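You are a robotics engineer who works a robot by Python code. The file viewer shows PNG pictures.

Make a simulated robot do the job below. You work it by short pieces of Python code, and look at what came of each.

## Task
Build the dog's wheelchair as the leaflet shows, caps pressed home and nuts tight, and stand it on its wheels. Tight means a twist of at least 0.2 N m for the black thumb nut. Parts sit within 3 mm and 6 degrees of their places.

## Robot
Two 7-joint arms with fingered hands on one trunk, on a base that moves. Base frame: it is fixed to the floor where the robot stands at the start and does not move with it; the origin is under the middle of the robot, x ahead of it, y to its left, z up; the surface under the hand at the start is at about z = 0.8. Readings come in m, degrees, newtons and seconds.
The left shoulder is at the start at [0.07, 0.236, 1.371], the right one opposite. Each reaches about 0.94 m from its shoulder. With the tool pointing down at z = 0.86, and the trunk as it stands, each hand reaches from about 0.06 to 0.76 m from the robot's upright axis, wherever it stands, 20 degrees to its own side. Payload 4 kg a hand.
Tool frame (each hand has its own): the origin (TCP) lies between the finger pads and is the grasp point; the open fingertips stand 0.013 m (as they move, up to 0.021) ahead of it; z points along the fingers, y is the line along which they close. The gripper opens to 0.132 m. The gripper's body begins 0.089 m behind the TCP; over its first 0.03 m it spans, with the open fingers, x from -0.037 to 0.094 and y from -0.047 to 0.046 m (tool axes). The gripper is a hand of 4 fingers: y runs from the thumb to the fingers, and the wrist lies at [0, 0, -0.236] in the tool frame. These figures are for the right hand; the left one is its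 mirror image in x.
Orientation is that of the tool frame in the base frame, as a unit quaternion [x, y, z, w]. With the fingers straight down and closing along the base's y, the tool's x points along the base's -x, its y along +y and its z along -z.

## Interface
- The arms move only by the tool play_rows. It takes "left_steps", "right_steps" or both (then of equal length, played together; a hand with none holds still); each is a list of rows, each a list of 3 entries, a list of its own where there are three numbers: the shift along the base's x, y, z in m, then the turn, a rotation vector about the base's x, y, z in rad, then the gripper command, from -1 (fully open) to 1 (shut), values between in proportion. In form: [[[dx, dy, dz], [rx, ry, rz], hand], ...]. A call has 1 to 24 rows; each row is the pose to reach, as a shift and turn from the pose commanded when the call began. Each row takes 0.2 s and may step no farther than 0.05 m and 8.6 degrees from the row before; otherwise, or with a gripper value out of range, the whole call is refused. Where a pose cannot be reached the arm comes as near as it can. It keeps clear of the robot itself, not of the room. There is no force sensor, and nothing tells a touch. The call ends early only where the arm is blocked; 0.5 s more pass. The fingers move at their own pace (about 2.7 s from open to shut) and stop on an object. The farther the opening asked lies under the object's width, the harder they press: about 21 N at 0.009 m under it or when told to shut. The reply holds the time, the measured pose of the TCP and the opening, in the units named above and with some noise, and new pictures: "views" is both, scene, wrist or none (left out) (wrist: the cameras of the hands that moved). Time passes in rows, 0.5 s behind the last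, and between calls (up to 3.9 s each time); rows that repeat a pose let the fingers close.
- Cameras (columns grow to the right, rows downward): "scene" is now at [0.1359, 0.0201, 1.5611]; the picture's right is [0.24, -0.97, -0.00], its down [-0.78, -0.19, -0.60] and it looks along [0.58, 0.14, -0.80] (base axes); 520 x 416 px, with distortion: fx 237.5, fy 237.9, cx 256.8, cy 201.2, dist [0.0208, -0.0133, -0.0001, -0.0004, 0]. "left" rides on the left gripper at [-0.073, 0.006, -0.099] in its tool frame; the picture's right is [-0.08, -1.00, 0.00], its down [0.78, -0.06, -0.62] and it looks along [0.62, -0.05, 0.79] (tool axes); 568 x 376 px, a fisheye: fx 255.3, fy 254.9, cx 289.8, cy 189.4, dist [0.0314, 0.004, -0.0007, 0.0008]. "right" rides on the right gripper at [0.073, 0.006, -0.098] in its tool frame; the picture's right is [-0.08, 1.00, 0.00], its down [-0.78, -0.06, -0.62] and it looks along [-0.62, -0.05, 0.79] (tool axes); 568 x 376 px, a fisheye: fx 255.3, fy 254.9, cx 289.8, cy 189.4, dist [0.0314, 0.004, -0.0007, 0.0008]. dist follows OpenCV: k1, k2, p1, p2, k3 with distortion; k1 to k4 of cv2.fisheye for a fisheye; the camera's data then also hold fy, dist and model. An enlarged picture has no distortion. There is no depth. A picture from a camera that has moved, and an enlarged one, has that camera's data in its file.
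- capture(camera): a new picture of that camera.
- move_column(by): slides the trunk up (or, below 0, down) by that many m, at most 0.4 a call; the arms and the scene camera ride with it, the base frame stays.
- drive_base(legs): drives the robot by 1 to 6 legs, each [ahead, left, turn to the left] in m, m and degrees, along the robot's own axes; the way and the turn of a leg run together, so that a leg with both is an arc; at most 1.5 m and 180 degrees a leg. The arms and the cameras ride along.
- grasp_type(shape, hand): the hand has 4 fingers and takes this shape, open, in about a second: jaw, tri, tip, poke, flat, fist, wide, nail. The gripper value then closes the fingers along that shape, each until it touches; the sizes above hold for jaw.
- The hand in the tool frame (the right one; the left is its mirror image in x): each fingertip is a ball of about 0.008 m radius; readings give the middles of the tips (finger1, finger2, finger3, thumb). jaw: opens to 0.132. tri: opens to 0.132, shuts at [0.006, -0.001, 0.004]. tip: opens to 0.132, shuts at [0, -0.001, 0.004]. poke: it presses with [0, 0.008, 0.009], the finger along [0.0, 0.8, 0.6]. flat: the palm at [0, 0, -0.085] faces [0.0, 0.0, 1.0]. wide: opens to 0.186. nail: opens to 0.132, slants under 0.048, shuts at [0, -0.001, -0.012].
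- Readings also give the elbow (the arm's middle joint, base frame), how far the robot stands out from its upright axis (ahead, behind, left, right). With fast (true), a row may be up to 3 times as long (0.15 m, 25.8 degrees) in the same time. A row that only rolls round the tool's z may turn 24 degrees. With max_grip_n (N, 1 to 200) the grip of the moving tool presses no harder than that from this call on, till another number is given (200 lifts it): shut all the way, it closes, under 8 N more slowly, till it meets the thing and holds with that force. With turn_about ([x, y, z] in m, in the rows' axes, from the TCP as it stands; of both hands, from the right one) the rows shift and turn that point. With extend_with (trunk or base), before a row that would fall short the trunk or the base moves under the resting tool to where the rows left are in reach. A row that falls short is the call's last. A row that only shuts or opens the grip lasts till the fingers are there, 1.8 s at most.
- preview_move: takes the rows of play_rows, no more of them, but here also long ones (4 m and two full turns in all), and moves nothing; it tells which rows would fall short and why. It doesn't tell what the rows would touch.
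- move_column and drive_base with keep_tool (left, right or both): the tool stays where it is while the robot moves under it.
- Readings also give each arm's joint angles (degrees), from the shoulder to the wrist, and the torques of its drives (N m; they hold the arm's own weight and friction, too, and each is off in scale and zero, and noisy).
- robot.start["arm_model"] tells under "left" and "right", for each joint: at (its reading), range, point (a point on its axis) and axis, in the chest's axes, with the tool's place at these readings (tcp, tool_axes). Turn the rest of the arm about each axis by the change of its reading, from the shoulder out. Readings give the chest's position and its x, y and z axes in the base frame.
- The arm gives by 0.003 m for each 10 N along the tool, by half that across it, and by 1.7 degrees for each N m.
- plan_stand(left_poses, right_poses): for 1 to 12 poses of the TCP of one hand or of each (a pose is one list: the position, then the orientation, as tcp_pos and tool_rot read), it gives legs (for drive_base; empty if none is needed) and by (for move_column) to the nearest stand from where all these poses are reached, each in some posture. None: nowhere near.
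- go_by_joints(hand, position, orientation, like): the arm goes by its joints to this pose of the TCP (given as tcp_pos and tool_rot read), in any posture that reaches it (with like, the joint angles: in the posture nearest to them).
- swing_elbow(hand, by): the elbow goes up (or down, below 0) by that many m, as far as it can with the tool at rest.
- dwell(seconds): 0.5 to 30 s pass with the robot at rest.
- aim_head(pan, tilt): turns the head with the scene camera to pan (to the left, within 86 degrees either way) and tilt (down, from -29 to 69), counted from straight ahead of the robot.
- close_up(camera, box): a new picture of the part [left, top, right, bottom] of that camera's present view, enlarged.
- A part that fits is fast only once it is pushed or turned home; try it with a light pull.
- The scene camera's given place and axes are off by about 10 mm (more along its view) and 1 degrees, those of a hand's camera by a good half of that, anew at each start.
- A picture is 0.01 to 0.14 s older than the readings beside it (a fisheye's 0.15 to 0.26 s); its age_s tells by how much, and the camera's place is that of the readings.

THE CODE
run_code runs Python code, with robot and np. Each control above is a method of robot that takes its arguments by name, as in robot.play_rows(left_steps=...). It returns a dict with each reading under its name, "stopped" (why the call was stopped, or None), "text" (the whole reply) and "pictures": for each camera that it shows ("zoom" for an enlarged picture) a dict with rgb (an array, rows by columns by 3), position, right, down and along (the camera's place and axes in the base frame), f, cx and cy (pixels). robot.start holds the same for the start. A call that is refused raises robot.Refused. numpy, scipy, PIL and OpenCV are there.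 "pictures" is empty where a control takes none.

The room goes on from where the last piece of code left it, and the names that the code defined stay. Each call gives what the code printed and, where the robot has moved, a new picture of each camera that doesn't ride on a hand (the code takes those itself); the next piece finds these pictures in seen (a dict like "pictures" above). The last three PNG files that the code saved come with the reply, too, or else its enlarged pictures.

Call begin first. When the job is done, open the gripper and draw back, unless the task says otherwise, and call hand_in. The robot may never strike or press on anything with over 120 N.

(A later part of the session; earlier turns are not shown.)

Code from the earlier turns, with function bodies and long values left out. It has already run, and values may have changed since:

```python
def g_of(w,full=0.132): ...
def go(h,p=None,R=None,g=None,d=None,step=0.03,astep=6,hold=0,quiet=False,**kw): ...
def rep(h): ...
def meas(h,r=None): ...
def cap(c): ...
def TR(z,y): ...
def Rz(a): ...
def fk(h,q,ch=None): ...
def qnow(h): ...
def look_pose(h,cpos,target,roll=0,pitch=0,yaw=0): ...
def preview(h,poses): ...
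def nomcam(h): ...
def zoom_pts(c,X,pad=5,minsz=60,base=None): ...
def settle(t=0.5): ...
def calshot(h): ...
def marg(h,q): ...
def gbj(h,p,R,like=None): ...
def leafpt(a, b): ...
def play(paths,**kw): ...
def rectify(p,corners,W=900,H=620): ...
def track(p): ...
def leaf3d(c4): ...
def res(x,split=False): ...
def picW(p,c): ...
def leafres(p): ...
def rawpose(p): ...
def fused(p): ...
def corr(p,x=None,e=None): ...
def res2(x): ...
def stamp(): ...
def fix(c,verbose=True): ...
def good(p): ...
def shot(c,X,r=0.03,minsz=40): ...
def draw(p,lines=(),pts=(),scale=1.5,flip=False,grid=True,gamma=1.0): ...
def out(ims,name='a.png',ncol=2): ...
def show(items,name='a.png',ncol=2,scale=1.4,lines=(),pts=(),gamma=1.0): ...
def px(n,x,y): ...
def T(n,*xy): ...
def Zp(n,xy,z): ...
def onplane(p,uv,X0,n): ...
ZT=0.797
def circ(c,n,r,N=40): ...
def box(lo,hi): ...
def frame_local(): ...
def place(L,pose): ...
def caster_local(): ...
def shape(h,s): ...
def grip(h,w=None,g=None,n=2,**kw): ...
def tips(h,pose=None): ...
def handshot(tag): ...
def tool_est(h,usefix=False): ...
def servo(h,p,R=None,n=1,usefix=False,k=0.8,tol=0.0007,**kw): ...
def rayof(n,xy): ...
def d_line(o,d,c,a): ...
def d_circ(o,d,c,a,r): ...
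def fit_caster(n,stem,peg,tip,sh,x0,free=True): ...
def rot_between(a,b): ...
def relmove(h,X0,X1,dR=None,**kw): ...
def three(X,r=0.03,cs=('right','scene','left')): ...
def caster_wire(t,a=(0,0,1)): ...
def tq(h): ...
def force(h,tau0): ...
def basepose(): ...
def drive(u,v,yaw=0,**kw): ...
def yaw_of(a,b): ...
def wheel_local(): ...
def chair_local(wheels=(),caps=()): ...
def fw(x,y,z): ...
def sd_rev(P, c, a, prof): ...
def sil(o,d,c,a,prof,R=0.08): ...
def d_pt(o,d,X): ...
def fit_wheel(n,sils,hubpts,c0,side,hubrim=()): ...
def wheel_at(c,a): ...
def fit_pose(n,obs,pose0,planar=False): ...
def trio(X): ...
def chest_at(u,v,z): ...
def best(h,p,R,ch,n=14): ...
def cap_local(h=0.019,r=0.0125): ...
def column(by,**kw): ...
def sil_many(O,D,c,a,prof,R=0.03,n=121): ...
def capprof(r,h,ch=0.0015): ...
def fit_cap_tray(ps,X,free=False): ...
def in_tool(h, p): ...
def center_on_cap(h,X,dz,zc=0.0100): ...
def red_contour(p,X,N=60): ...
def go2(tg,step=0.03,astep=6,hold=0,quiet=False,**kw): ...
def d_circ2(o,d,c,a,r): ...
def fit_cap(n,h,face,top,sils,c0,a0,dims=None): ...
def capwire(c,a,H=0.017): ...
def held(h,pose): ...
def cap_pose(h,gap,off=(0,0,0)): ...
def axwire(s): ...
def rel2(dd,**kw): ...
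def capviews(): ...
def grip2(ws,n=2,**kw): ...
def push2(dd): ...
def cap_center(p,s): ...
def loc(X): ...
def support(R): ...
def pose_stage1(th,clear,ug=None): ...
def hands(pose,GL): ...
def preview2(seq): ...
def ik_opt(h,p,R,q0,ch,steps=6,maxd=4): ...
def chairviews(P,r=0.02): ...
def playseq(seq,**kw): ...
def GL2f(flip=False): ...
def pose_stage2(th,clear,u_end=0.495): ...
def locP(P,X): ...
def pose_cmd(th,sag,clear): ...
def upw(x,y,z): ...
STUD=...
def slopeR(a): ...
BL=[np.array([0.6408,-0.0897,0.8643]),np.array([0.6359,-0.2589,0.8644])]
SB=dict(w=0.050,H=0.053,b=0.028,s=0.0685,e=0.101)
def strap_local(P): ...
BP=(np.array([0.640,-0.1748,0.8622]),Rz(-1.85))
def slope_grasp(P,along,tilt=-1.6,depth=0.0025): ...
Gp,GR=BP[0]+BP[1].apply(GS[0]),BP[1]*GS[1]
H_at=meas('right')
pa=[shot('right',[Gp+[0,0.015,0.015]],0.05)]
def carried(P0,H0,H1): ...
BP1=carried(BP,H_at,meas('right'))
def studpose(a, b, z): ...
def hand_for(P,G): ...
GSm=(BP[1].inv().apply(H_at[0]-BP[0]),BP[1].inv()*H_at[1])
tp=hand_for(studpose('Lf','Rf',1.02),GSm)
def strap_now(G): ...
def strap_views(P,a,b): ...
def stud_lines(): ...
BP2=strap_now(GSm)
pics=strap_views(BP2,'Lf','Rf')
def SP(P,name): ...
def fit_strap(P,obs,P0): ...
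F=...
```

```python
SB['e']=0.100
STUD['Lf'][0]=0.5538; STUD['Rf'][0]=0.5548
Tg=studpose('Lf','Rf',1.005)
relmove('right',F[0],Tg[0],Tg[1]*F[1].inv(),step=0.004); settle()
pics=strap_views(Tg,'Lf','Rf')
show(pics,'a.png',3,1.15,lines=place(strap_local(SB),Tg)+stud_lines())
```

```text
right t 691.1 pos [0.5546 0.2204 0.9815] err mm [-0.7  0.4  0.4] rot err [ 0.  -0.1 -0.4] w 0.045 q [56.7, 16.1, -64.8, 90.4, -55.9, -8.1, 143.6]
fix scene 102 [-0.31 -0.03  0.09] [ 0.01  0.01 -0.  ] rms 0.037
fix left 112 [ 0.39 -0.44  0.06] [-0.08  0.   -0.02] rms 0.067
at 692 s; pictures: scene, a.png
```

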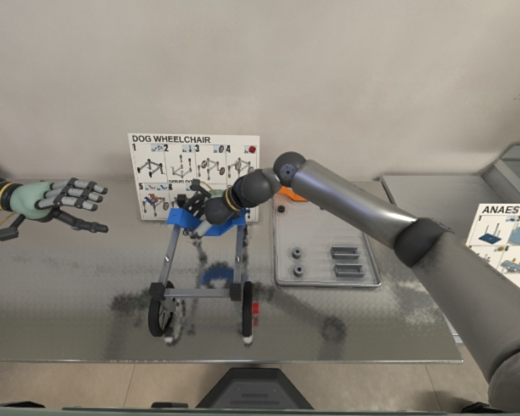

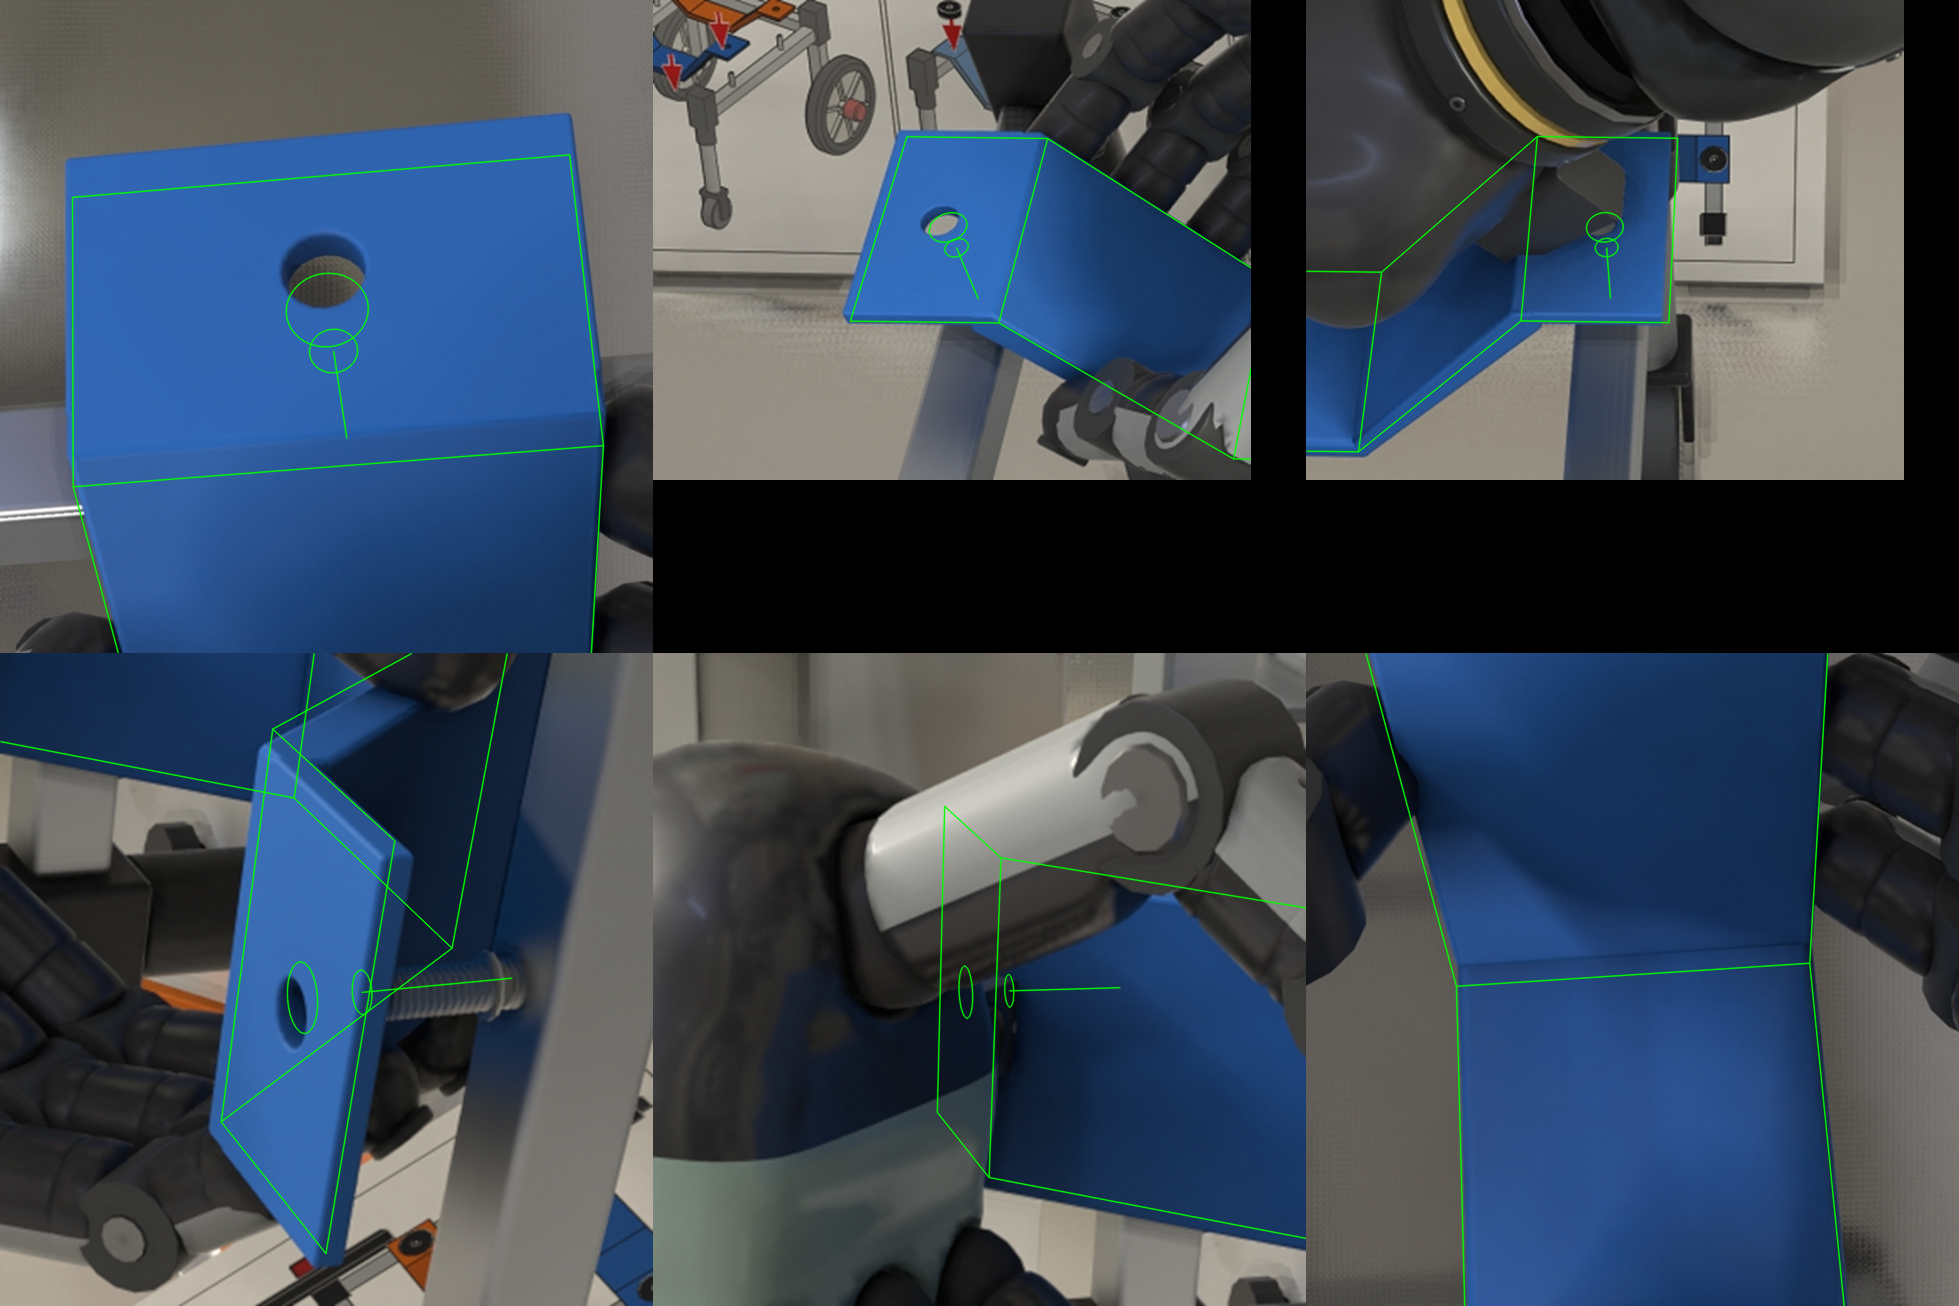

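```python
F=fit_strap(SB,[('out,L,+',(898,131)),('out,L,-',(845,315)),('bend,L,+',(1043,133)),('hole,L',(940,222)),('out,R,+',(1670,133)),('out,R,-',(1662,315)),('bend,R,-',(1515,313)),('bot,R,-',(1355,446)),('bend,L,-',(261,745)),('out,L,-',(384,854)),('bend,L,+',(210,1131)),('out,L,+',(316,1265)),('hole,L',(293,1013)),('bend,R,+',(983,1187))],Tg)
print(onplane(*px('a',497,987),STUD['Lf'],[0,1,0]))
STUD['Lf'][0]=0.5542; STUD['Rf'][0]=0.5552
Tg=studpose('Lf','Rf',1.002)
relmove('right',F[0],Tg[0],Tg[1]*F[1].inv(),step=0.002); settle()
pics=strap_views(Tg,'Lf','Rf')
show(pics,'a.png',3,1.15,lines=place(strap_local(SB),Tg)+stud_lines())
```

```text
pose [0.5551 0.1705 1.0064] [0.41 0.16 0.08] res [0.5 0.5 0.5 0.5 0.6 0.2 0.1 0.6 0.6 0.2 0.5 0.2 0.5 0.3]
holes [0.5545 0.2555 1.0065] [0.5557 0.0855 1.0062]
[0.5548 0.2544 0.9797]
right t 692.5 pos [0.5552 0.218  0.9764] err mm [ 0.1 -0.8 -0.3] rot err [ 0.1  0.  -0.3] w 0.045 q [56.2, 16.4, -64.9, 90.5, -55.6, -8.0, 143.1]
fix scene 103 [-0.33 -0.06  0.06] [0.01 0.01 0.  ] rms 0.037
fix left 112 [ 0.46 -0.31 -0.02] [-0.07  0.01 -0.03] rms 0.083
at 693 s; pictures: scene, a.png
```

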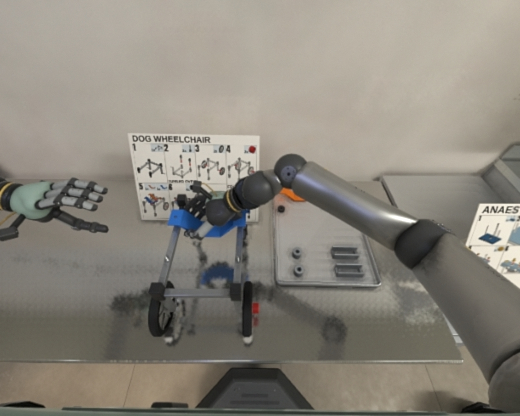

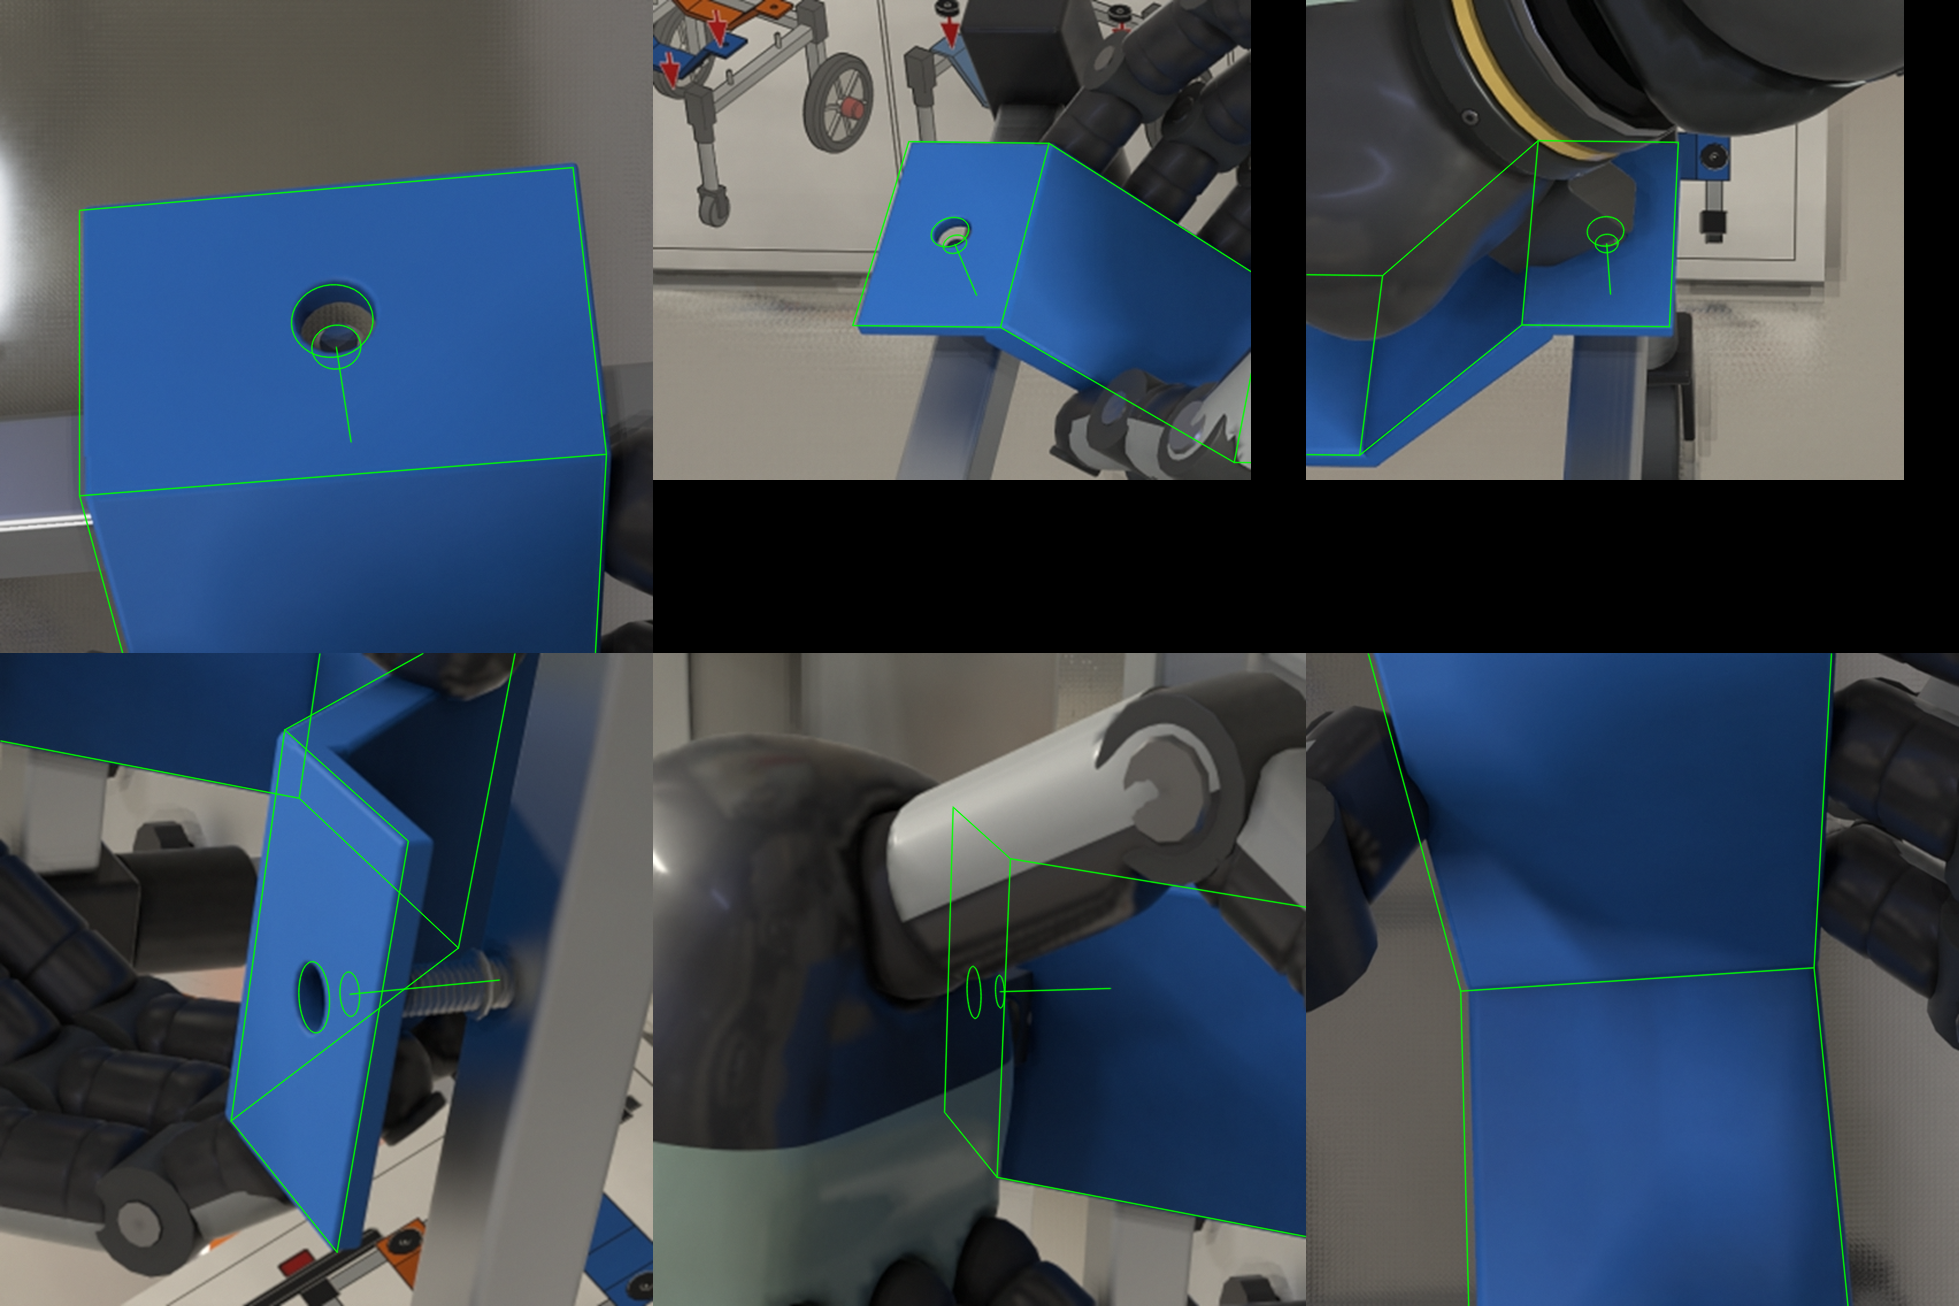

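```python
tau=tq('right')
go('right',d=[0.0002,0.0002,-0.008],step=0.002); settle(); print(force('right',tau))
Tg=studpose('Lf','Rf',0.994)
pics=strap_views(Tg,'Lf','Rf')
show(pics,'a.png',3,1.15,lines=place(strap_local(SB),Tg)+stud_lines())
```

```text
right t 694.4 pos [0.5548 0.2193 0.9685] err mm [-0.4  0.3 -0.2] rot err [ 0.1  0.  -0.3] w 0.045 q [55.5, 16.2, -65.3, 89.7, -54.9, -8.1, 142.0]
[-0.7887 -1.0208  0.6684]
fix scene 107 [-0.33  0.02  0.14] [0.   0.01 0.  ] rms 0.043
fix left 112 [ 0.44 -0.33 -0.02] [-0.08  0.   -0.03] rms 0.063
at 695 s; pictures: scene, a.png
```

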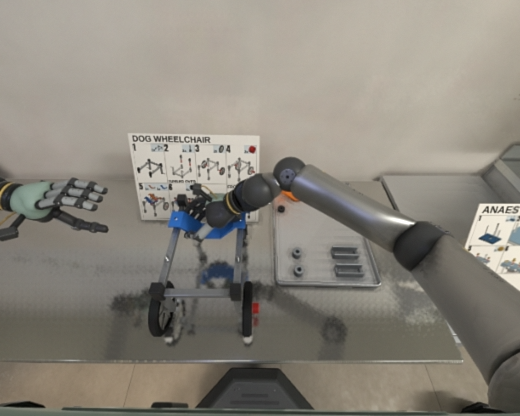

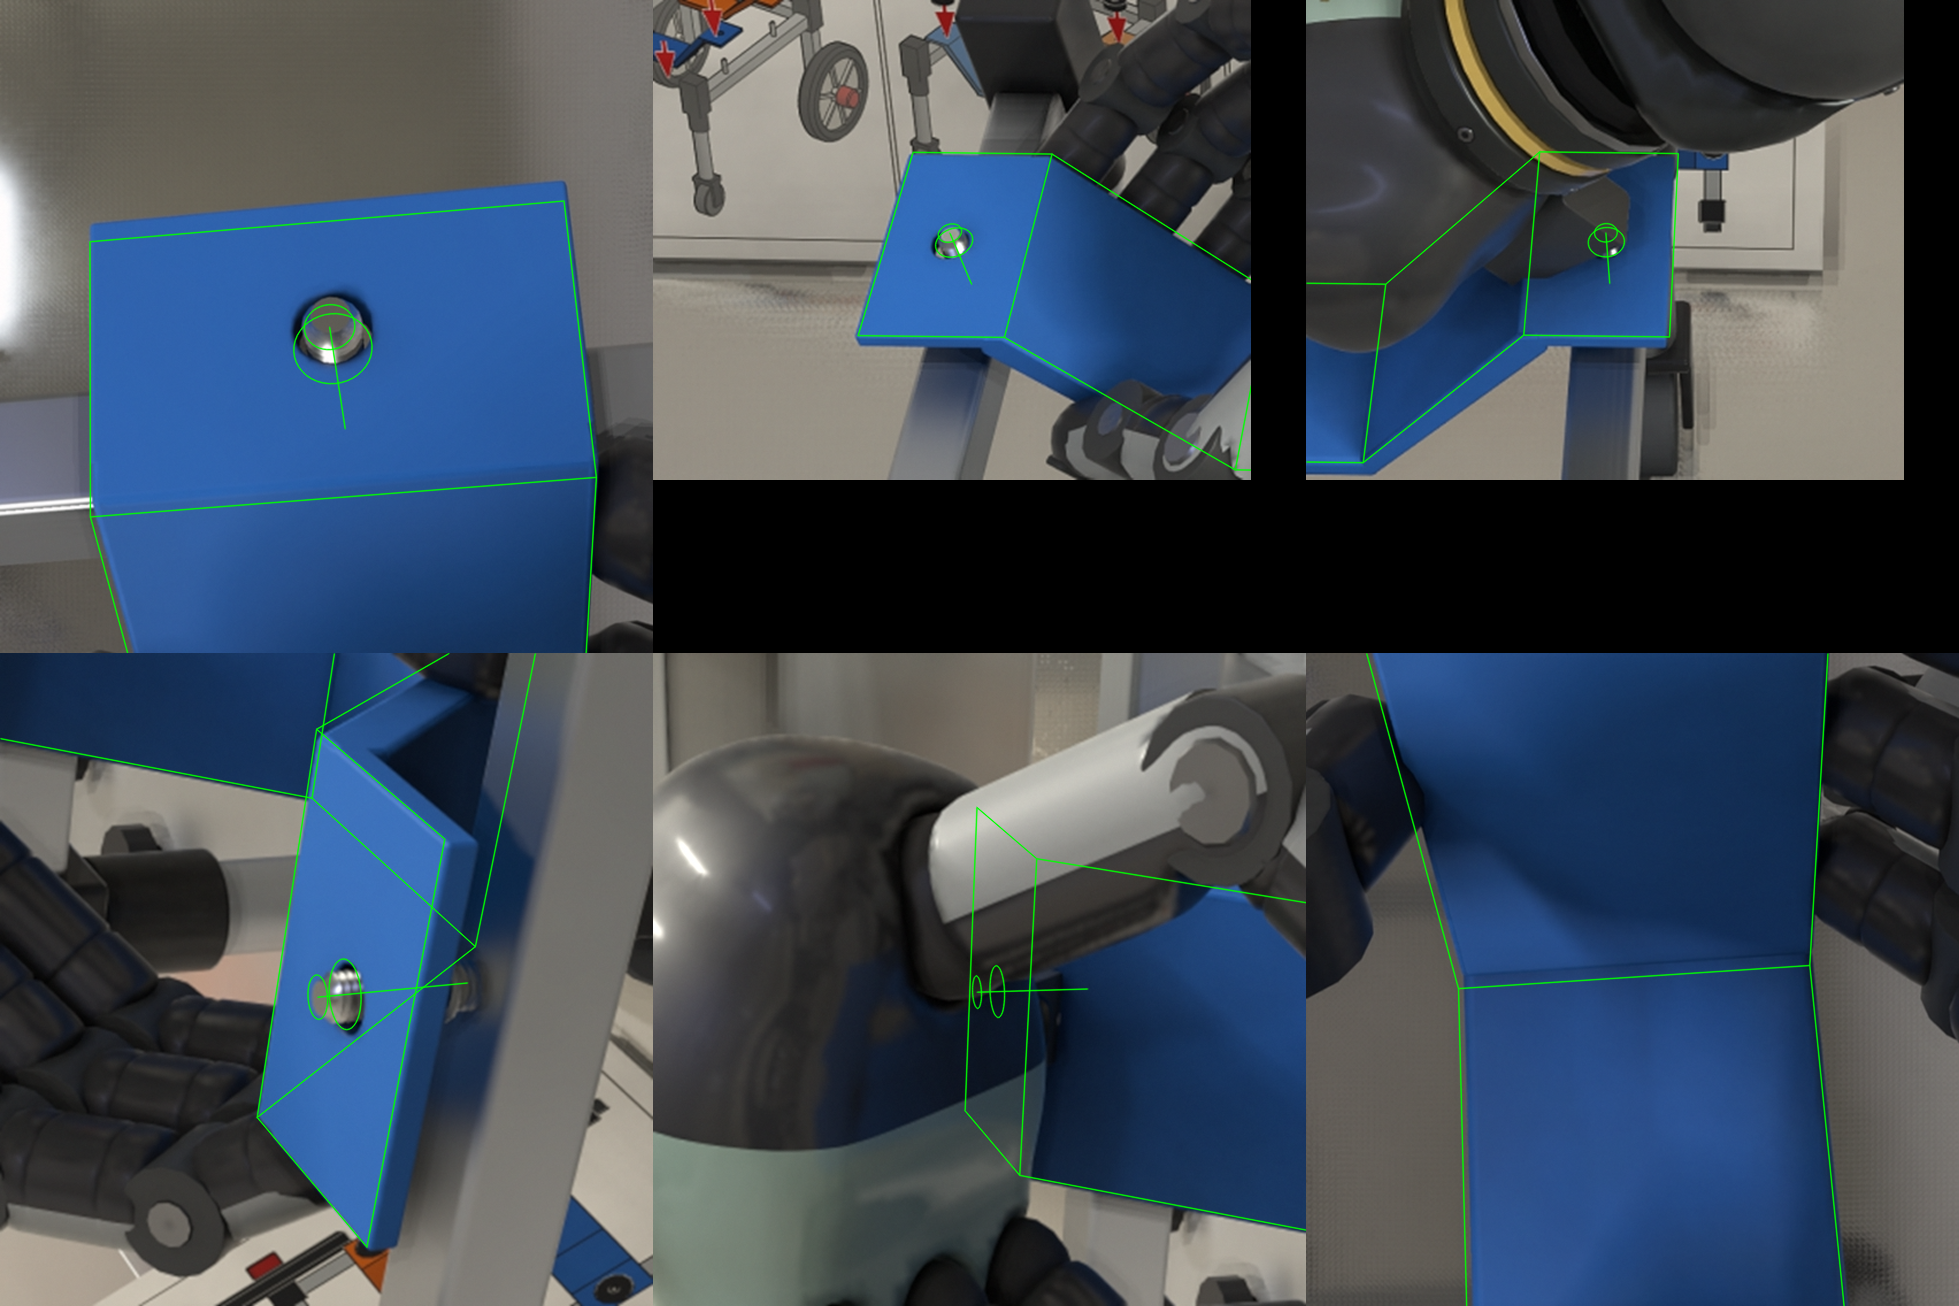

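```python
for dz in (-0.008,-0.003,-0.002):
    go('right',d=[0,0,dz],step=0.002); settle(); print(force('right',tau).round(1))
Tg=studpose('Lf','Rf',0.9815)
pics=strap_views(Tg,'Lf','Rf')
show(pics,'a.png',3,1.15,lines=place(strap_local(SB),Tg)+stud_lines())
```

```text
right t 696.1 pos [0.5554 0.2185 0.9606] err mm [ 0.1 -0.5 -0.1] rot err [ 0.1  0.  -0.3] w 0.045 q [54.9, 16.2, -65.6, 89.1, -54.2, -8.0, 141.0]
[-0.8 -0.9  0.7]
right t 697.2 pos [0.555  0.2177 0.9586] err mm [-0.3 -1.3  0.9] rot err [ 0.1  0.  -0.3] w 0.045 q [54.8, 16.1, -65.7, 88.7, -54.0, -8.0, 140.6]
[-0.9 -1.5  0.6]
right t 698.5 pos [0.5539 0.2188 0.9564] err mm [-1.3 -0.2  0.7] rot err [ 0.1  0.  -0.3] w 0.045 q [54.5, 16.1, -65.8, 88.7, -53.8, -8.0, 140.3]
[-0.9 -0.6 -0.2]
fix scene 110 [-0.26  0.01  0.23] [-0.    0.01  0.  ] rms 0.048
fix left 111 [ 0.43 -0.37 -0.08] [-0.09 -0.   -0.02] rms 0.066
at 699 s; pictures: scene, a.png
```

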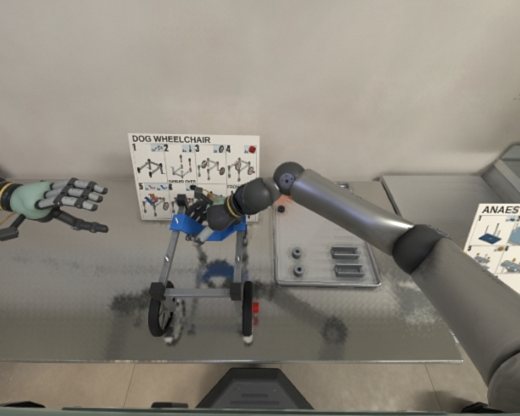

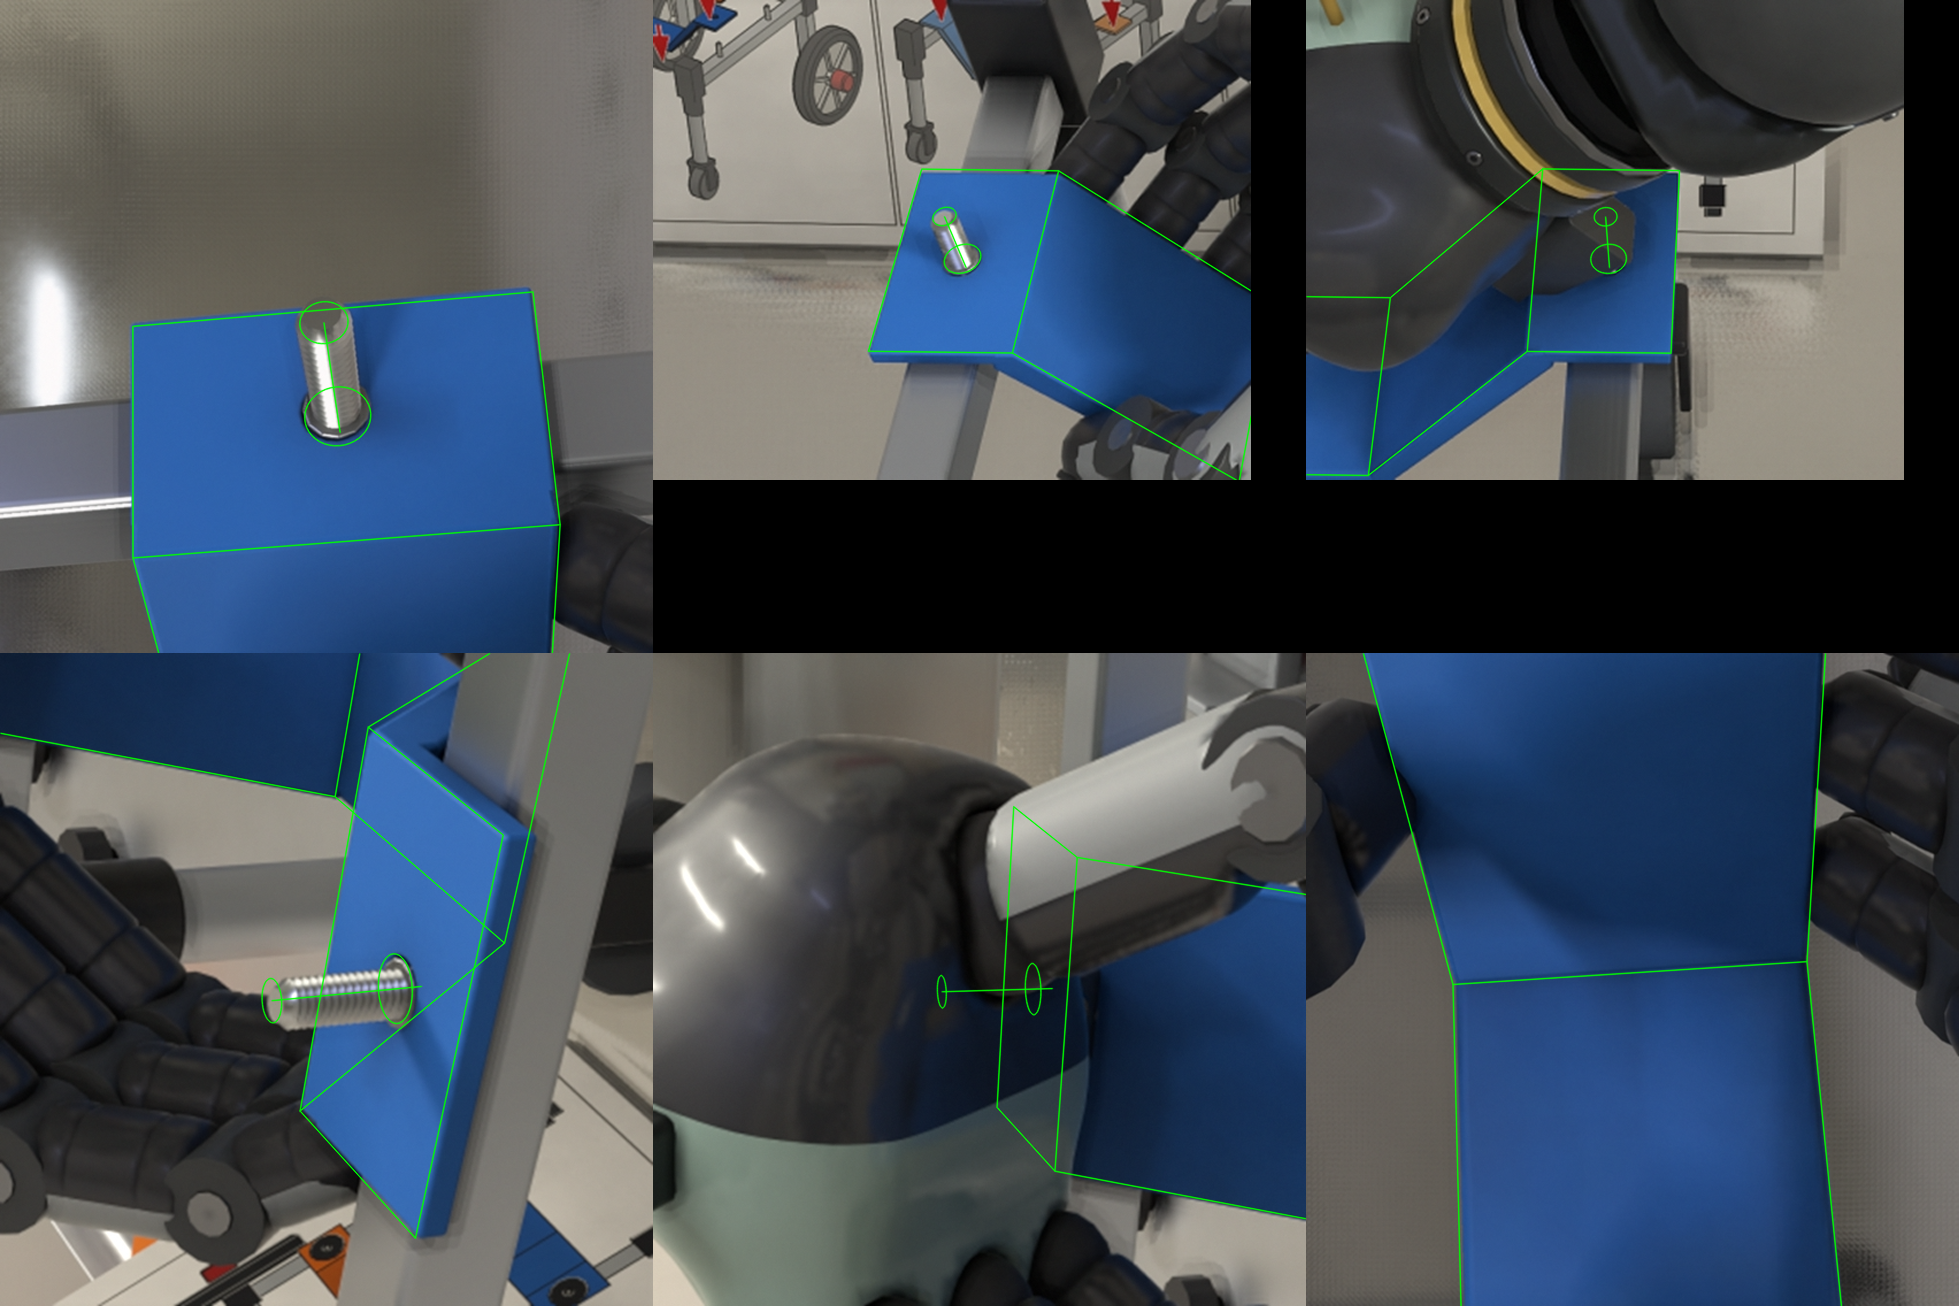

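```python
grip2({'right':0.064},n=2); settle()
go('right',d=[0,-0.004,0.02],step=0.005,quiet=True)
go('right',d=[0,-0.03,0.08],step=0.02); settle()
fix('scene'); fix('left')
pics=[shot('scene',[STUD['Lf']],0.035),shot('scene',[STUD['Rf']],0.035),shot('left',[STUD['Rf']],0.03),shot('left',[STUD['Lf']],0.03),shot('right',[STUD['Rf']-[0,0,0.01]],0.03),shot('right',[STUD['Lr']-[0,0,0.01]],0.03)]
show(pics,'a.png',3,1.15,lines=place(strap_local(SB),Tg)+stud_lines())
```

```text
right t 704.0 pos [0.5546 0.1858 1.0559] err mm [-0.7  0.8  0.2] rot err [ 0.2  0.  -0.3] w 0.0636 q [61.8, 20.6, -59.3, 98.6, -63.6, -5.4, 152.8]
fix scene 90 [-0.16 -0.16  0.18] [-0.   -0.   -0.01] rms 0.068
fix left 112 [ 0.56 -0.23 -0.03] [-0.06  0.02 -0.04] rms 0.055
at 704 s; pictures: scene, a.png
```

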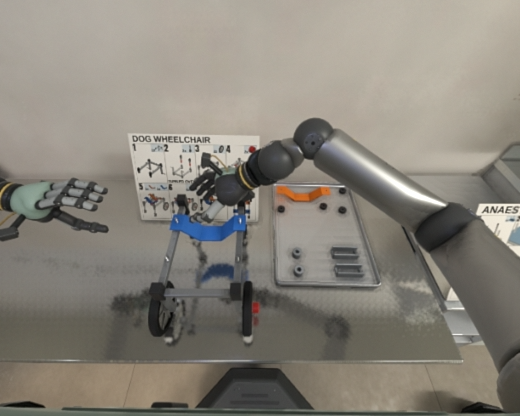

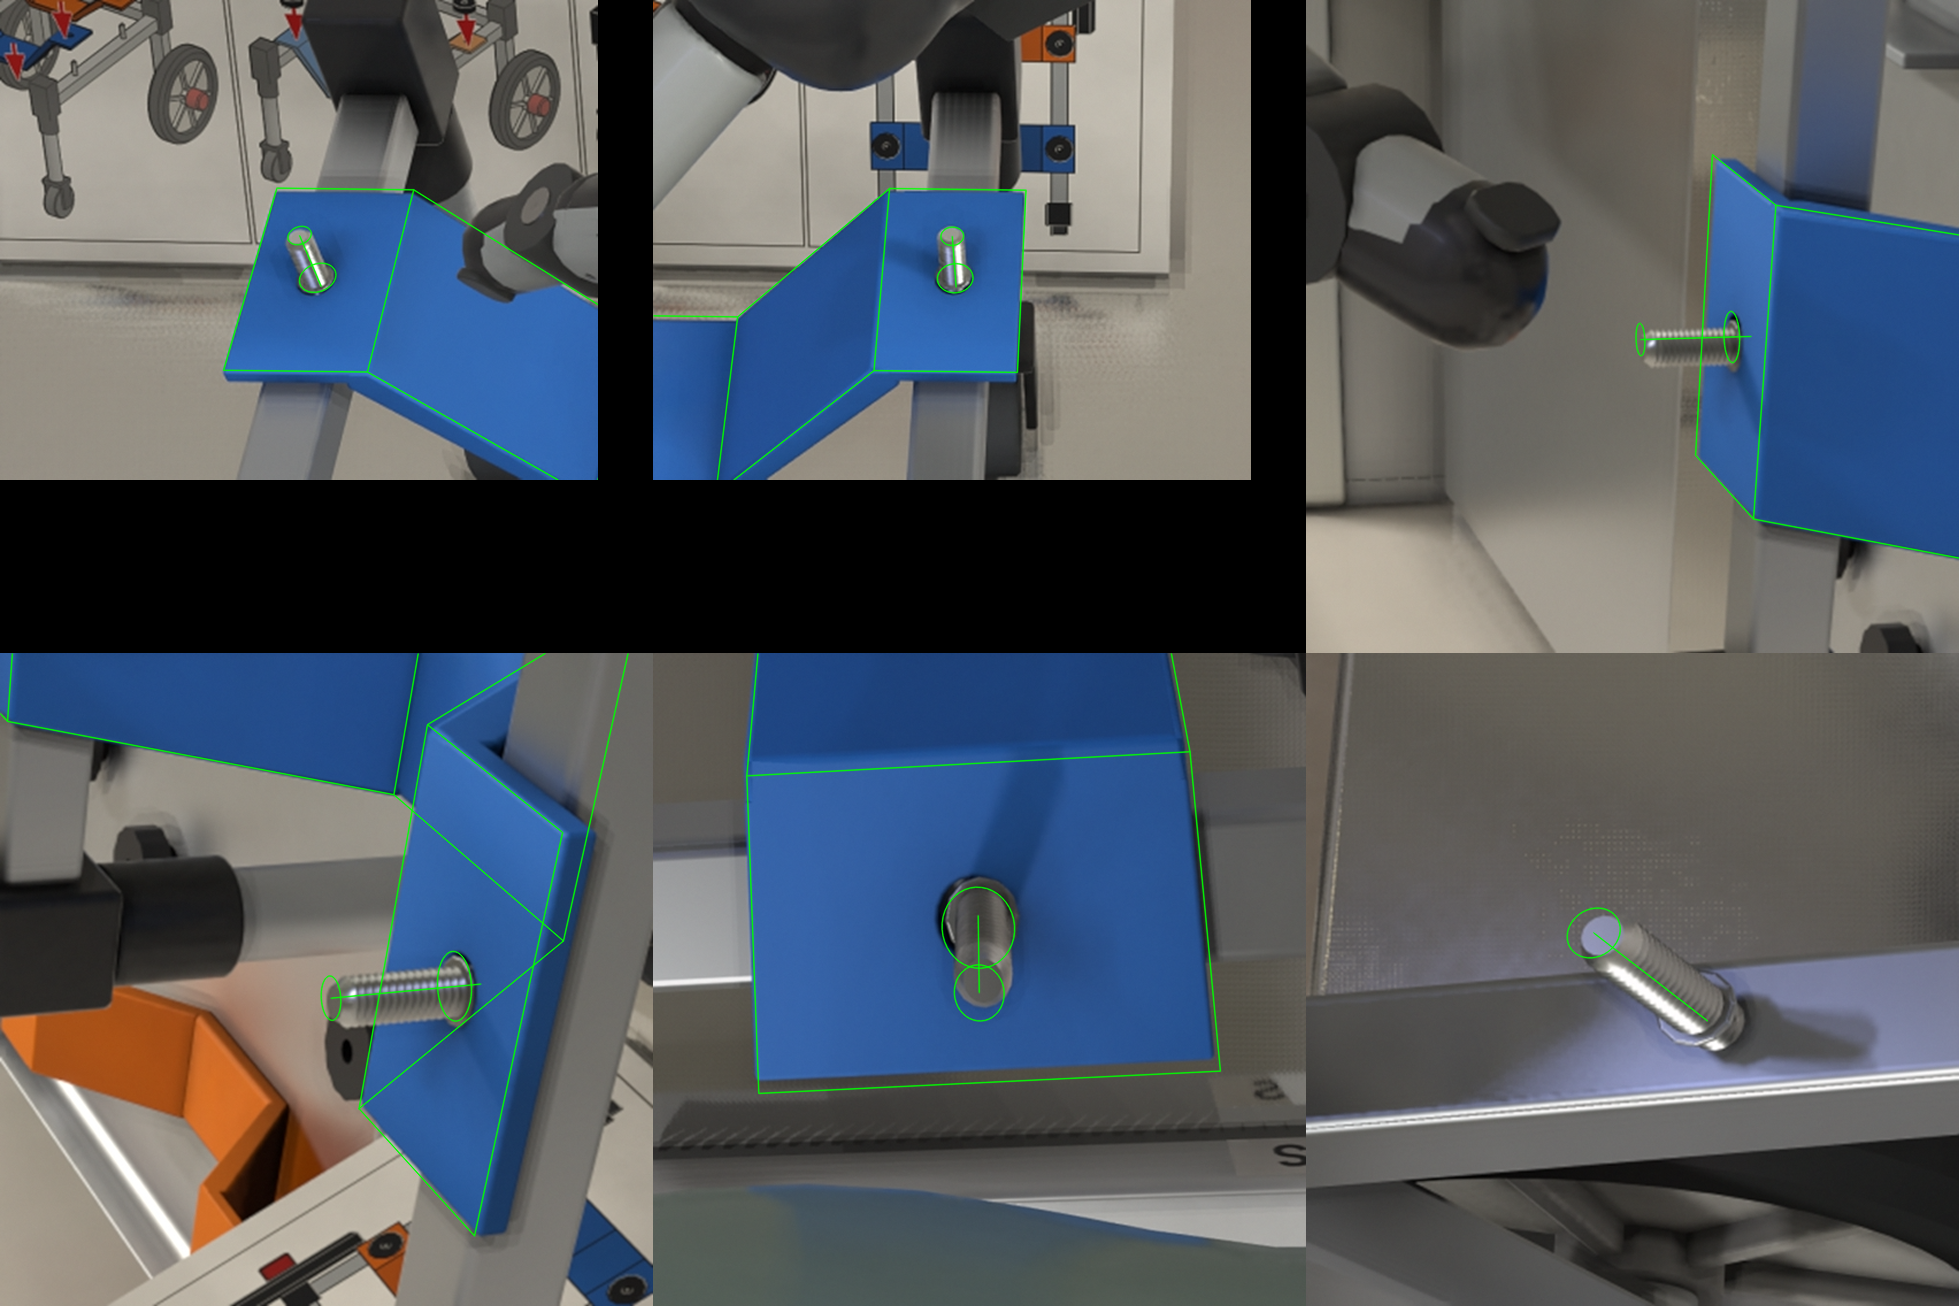

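```python
go('right',[0.56,-0.05,1.07],step=0.03,quiet=True)
column(-0.12,keep_tool='both')
go('right',[0.74,-0.10,0.95],slopeR(45),step=0.025,g=g_of(0.09)); settle()
fix('scene'); fix('right')
OR=[np.array([0.8025,-0.0492,0.849]),np.array([0.800,-0.219,0.850])]
pics=[shot('right',[OR[0]],0.03),shot('right',[OR[0]*0.7+OR[1]*0.3-[0,0,0.03]],0.04),shot('scene',[OR[0],OR[0]-[0,0.05,0.05]],0.03),shot('scene',[OR[1],OR[1]+[0,0.05,-0.05]],0.03),good(cap('right')),shot('right',[[0.87,0.0,0.80]],0.07)]
show(pics,'a.png',3,1.15)
```

```text
column None [0.045  0.036  1.1886] [-0.664, 0.276]
right t 712.8 pos [ 0.7406 -0.0964  0.9489] err mm [ 0.6  3.6 -1.1] rot err [ 0.1 -0.4  0.1] w 0.0878 q [91.6, 27.5, -92.2, 46.0, -71.3, 43.9, 116.2]
fix scene 133 [-0.56 -0.04 -0.23] [0.02 0.01 0.01] rms 0.052
fix right 31 [ 0.43 -1.24 -0.02] [0.02 0.05 0.04] rms 0.315
at 713 s; pictures: scene, a.png
```

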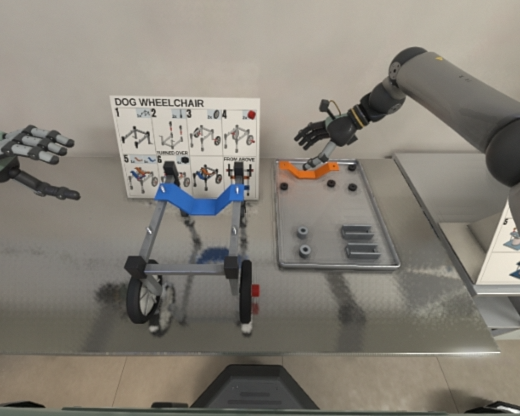

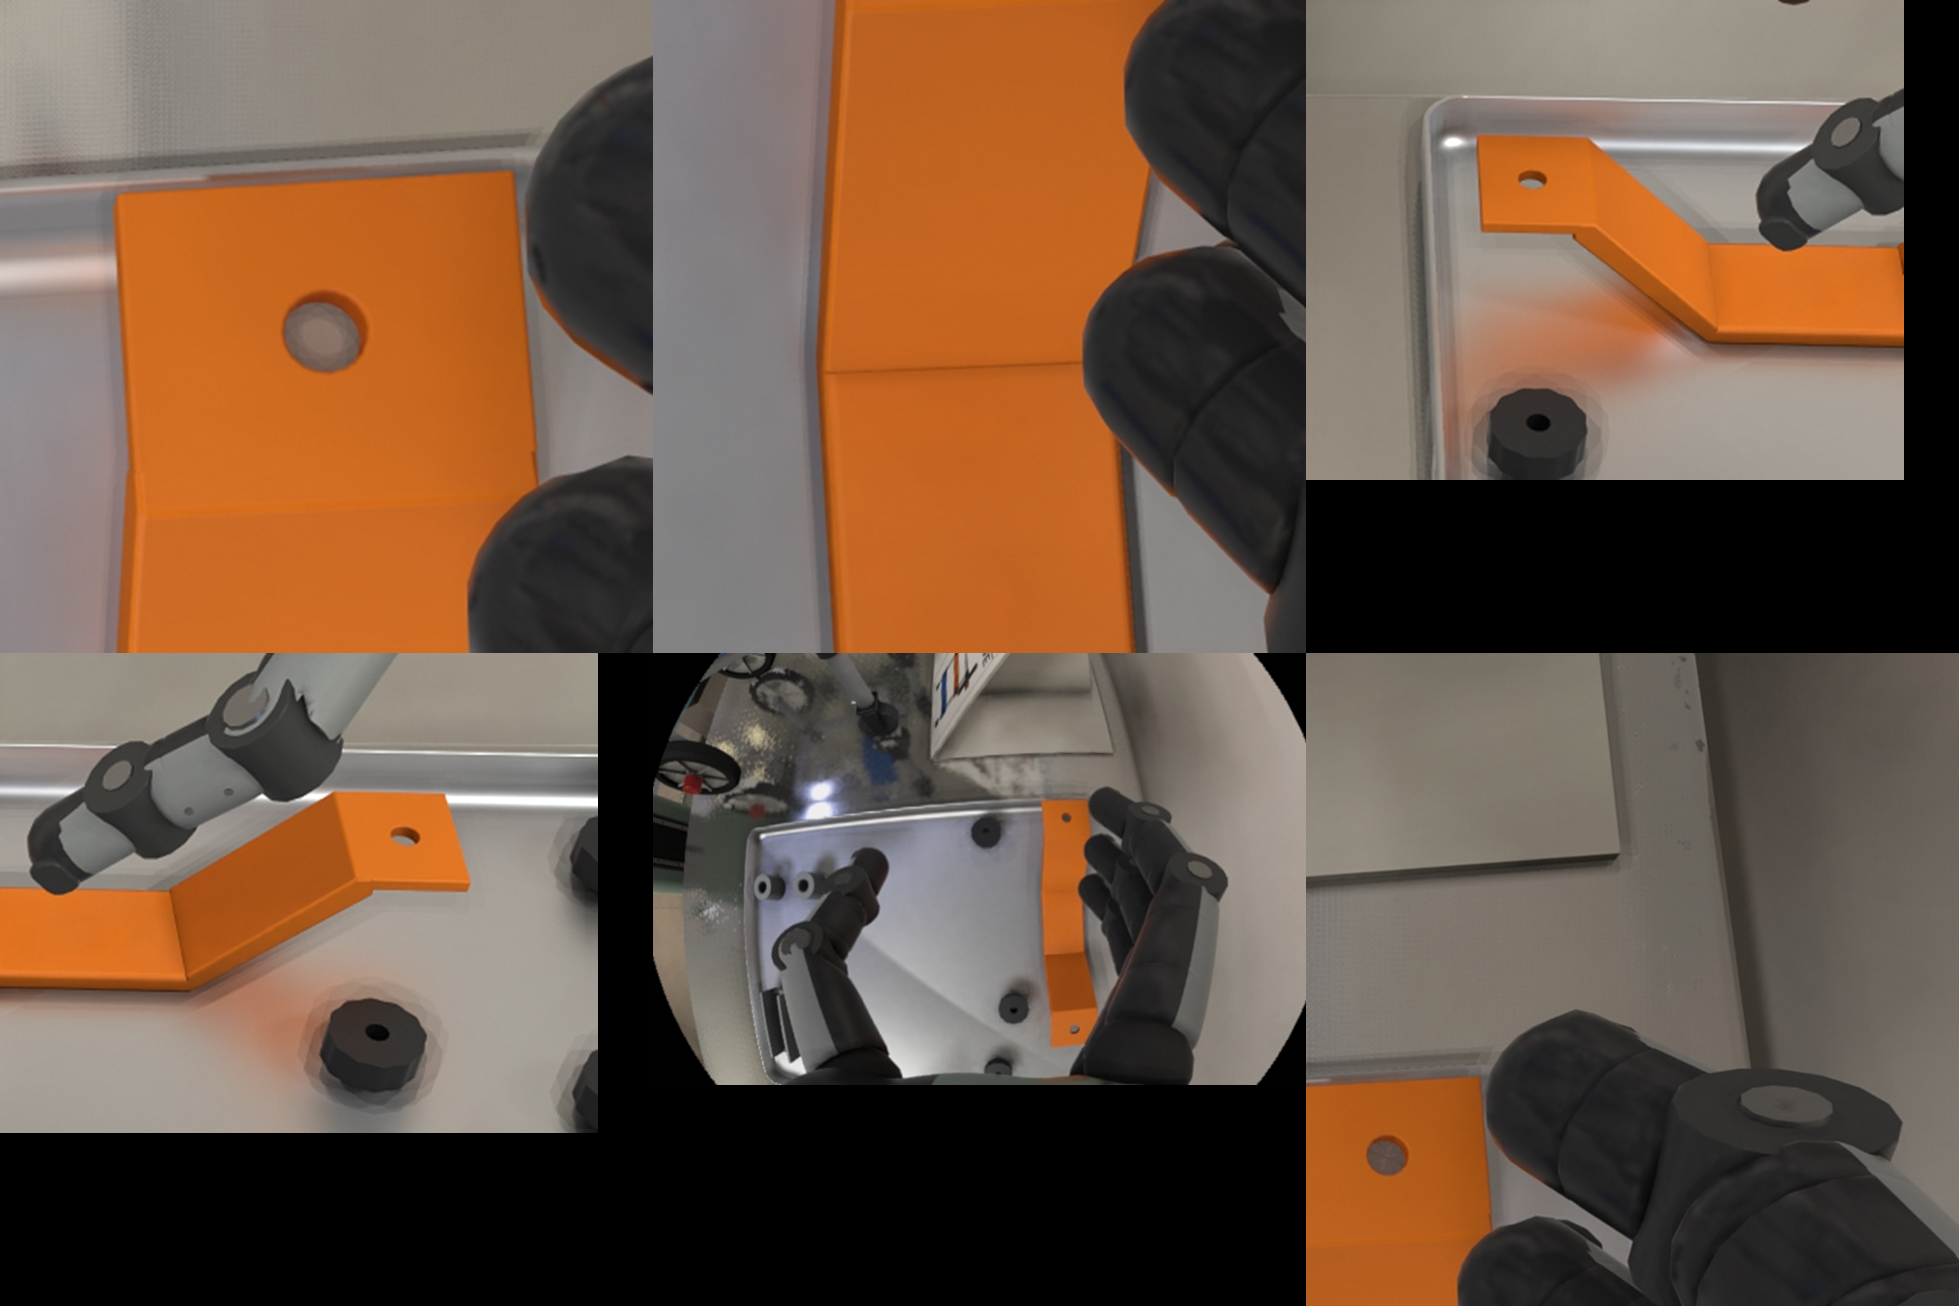

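```python
A={'out-':T('a',(119,195),(1482,223)),'out+':T('a',(514,173),(1478,136)),'bend-':T('a',(139,517),(1596,225)),'hole':T('a',(325,331),(1533,178)),'bot-':T('a',(824,372),(1719,330))}
for k,v in A.items(): print(k,v)
zt=np.mean([A[k][0][2] for k in ('out-','out+','bend-','hole')]); zb=0.8095; print(zt)
for k,xy,z in (('fout+',(444,794),zt),('fout-',(469,882),zt),('fbend+',(335,792),zt),('fbend-',(357,879),zt),('fhole',(405,835),zt),('fbot+',(171,890),zb),('fbot-',(188,977),zb)): print(k,Zp('a',xy,z))
print('table back',Zp('a',(1695,660),ZT),Zp('a',(1748,1060),ZT),Zp('a',(1350,96),ZT))
print('tray rim back',Zp('a',(1600,98),0.828),Zp('a',(500,746),0.828))
print('nuts',Zp('a',(1538,422),0.822),Zp('a',(377,1032),0.822))
p=good(cap('scene')); show([p],'b.png',1,3)
```

```text
out- (array([ 0.7846, -0.0345,  0.8485]), array([0.2, 0.2]))
out+ (array([ 0.8224, -0.035 ,  0.8483]), array([0.4, 0.4]))
bend- (array([ 0.7843, -0.0664,  0.8486]), array([0.2, 0.2]))
hole (array([ 0.803 , -0.0497,  0.8494]), array([0.3, 0.3]))
bot- (array([ 0.7841, -0.1062,  0.8091]), array([0.5, 0.5]))
0.8486995997167843
fout+ [ 0.8197 -0.235   0.8487]
fout- [ 0.7824 -0.2344  0.8487]
fbend+ [ 0.8198 -0.2037  0.8487]
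fbend- [ 0.7829 -0.2032  0.8487]
fhole [ 0.8017 -0.2203  0.8487]
fbot+ [ 0.8204 -0.1643  0.8095]
fbot- [ 0.7834 -0.1639  0.8095]
table back [0.9016 0.0876 0.797 ] [ 0.9028 -0.0164  0.797 ] [ 0.9013 -0.0021  0.797 ]
tray rim back [ 0.8645 -0.076   0.828 ] [ 0.8668 -0.2671  0.828 ]
nuts [ 0.733  -0.0498  0.822 ] [ 0.7496 -0.2091  0.822 ]
at 713 s; pictures: b.png
```

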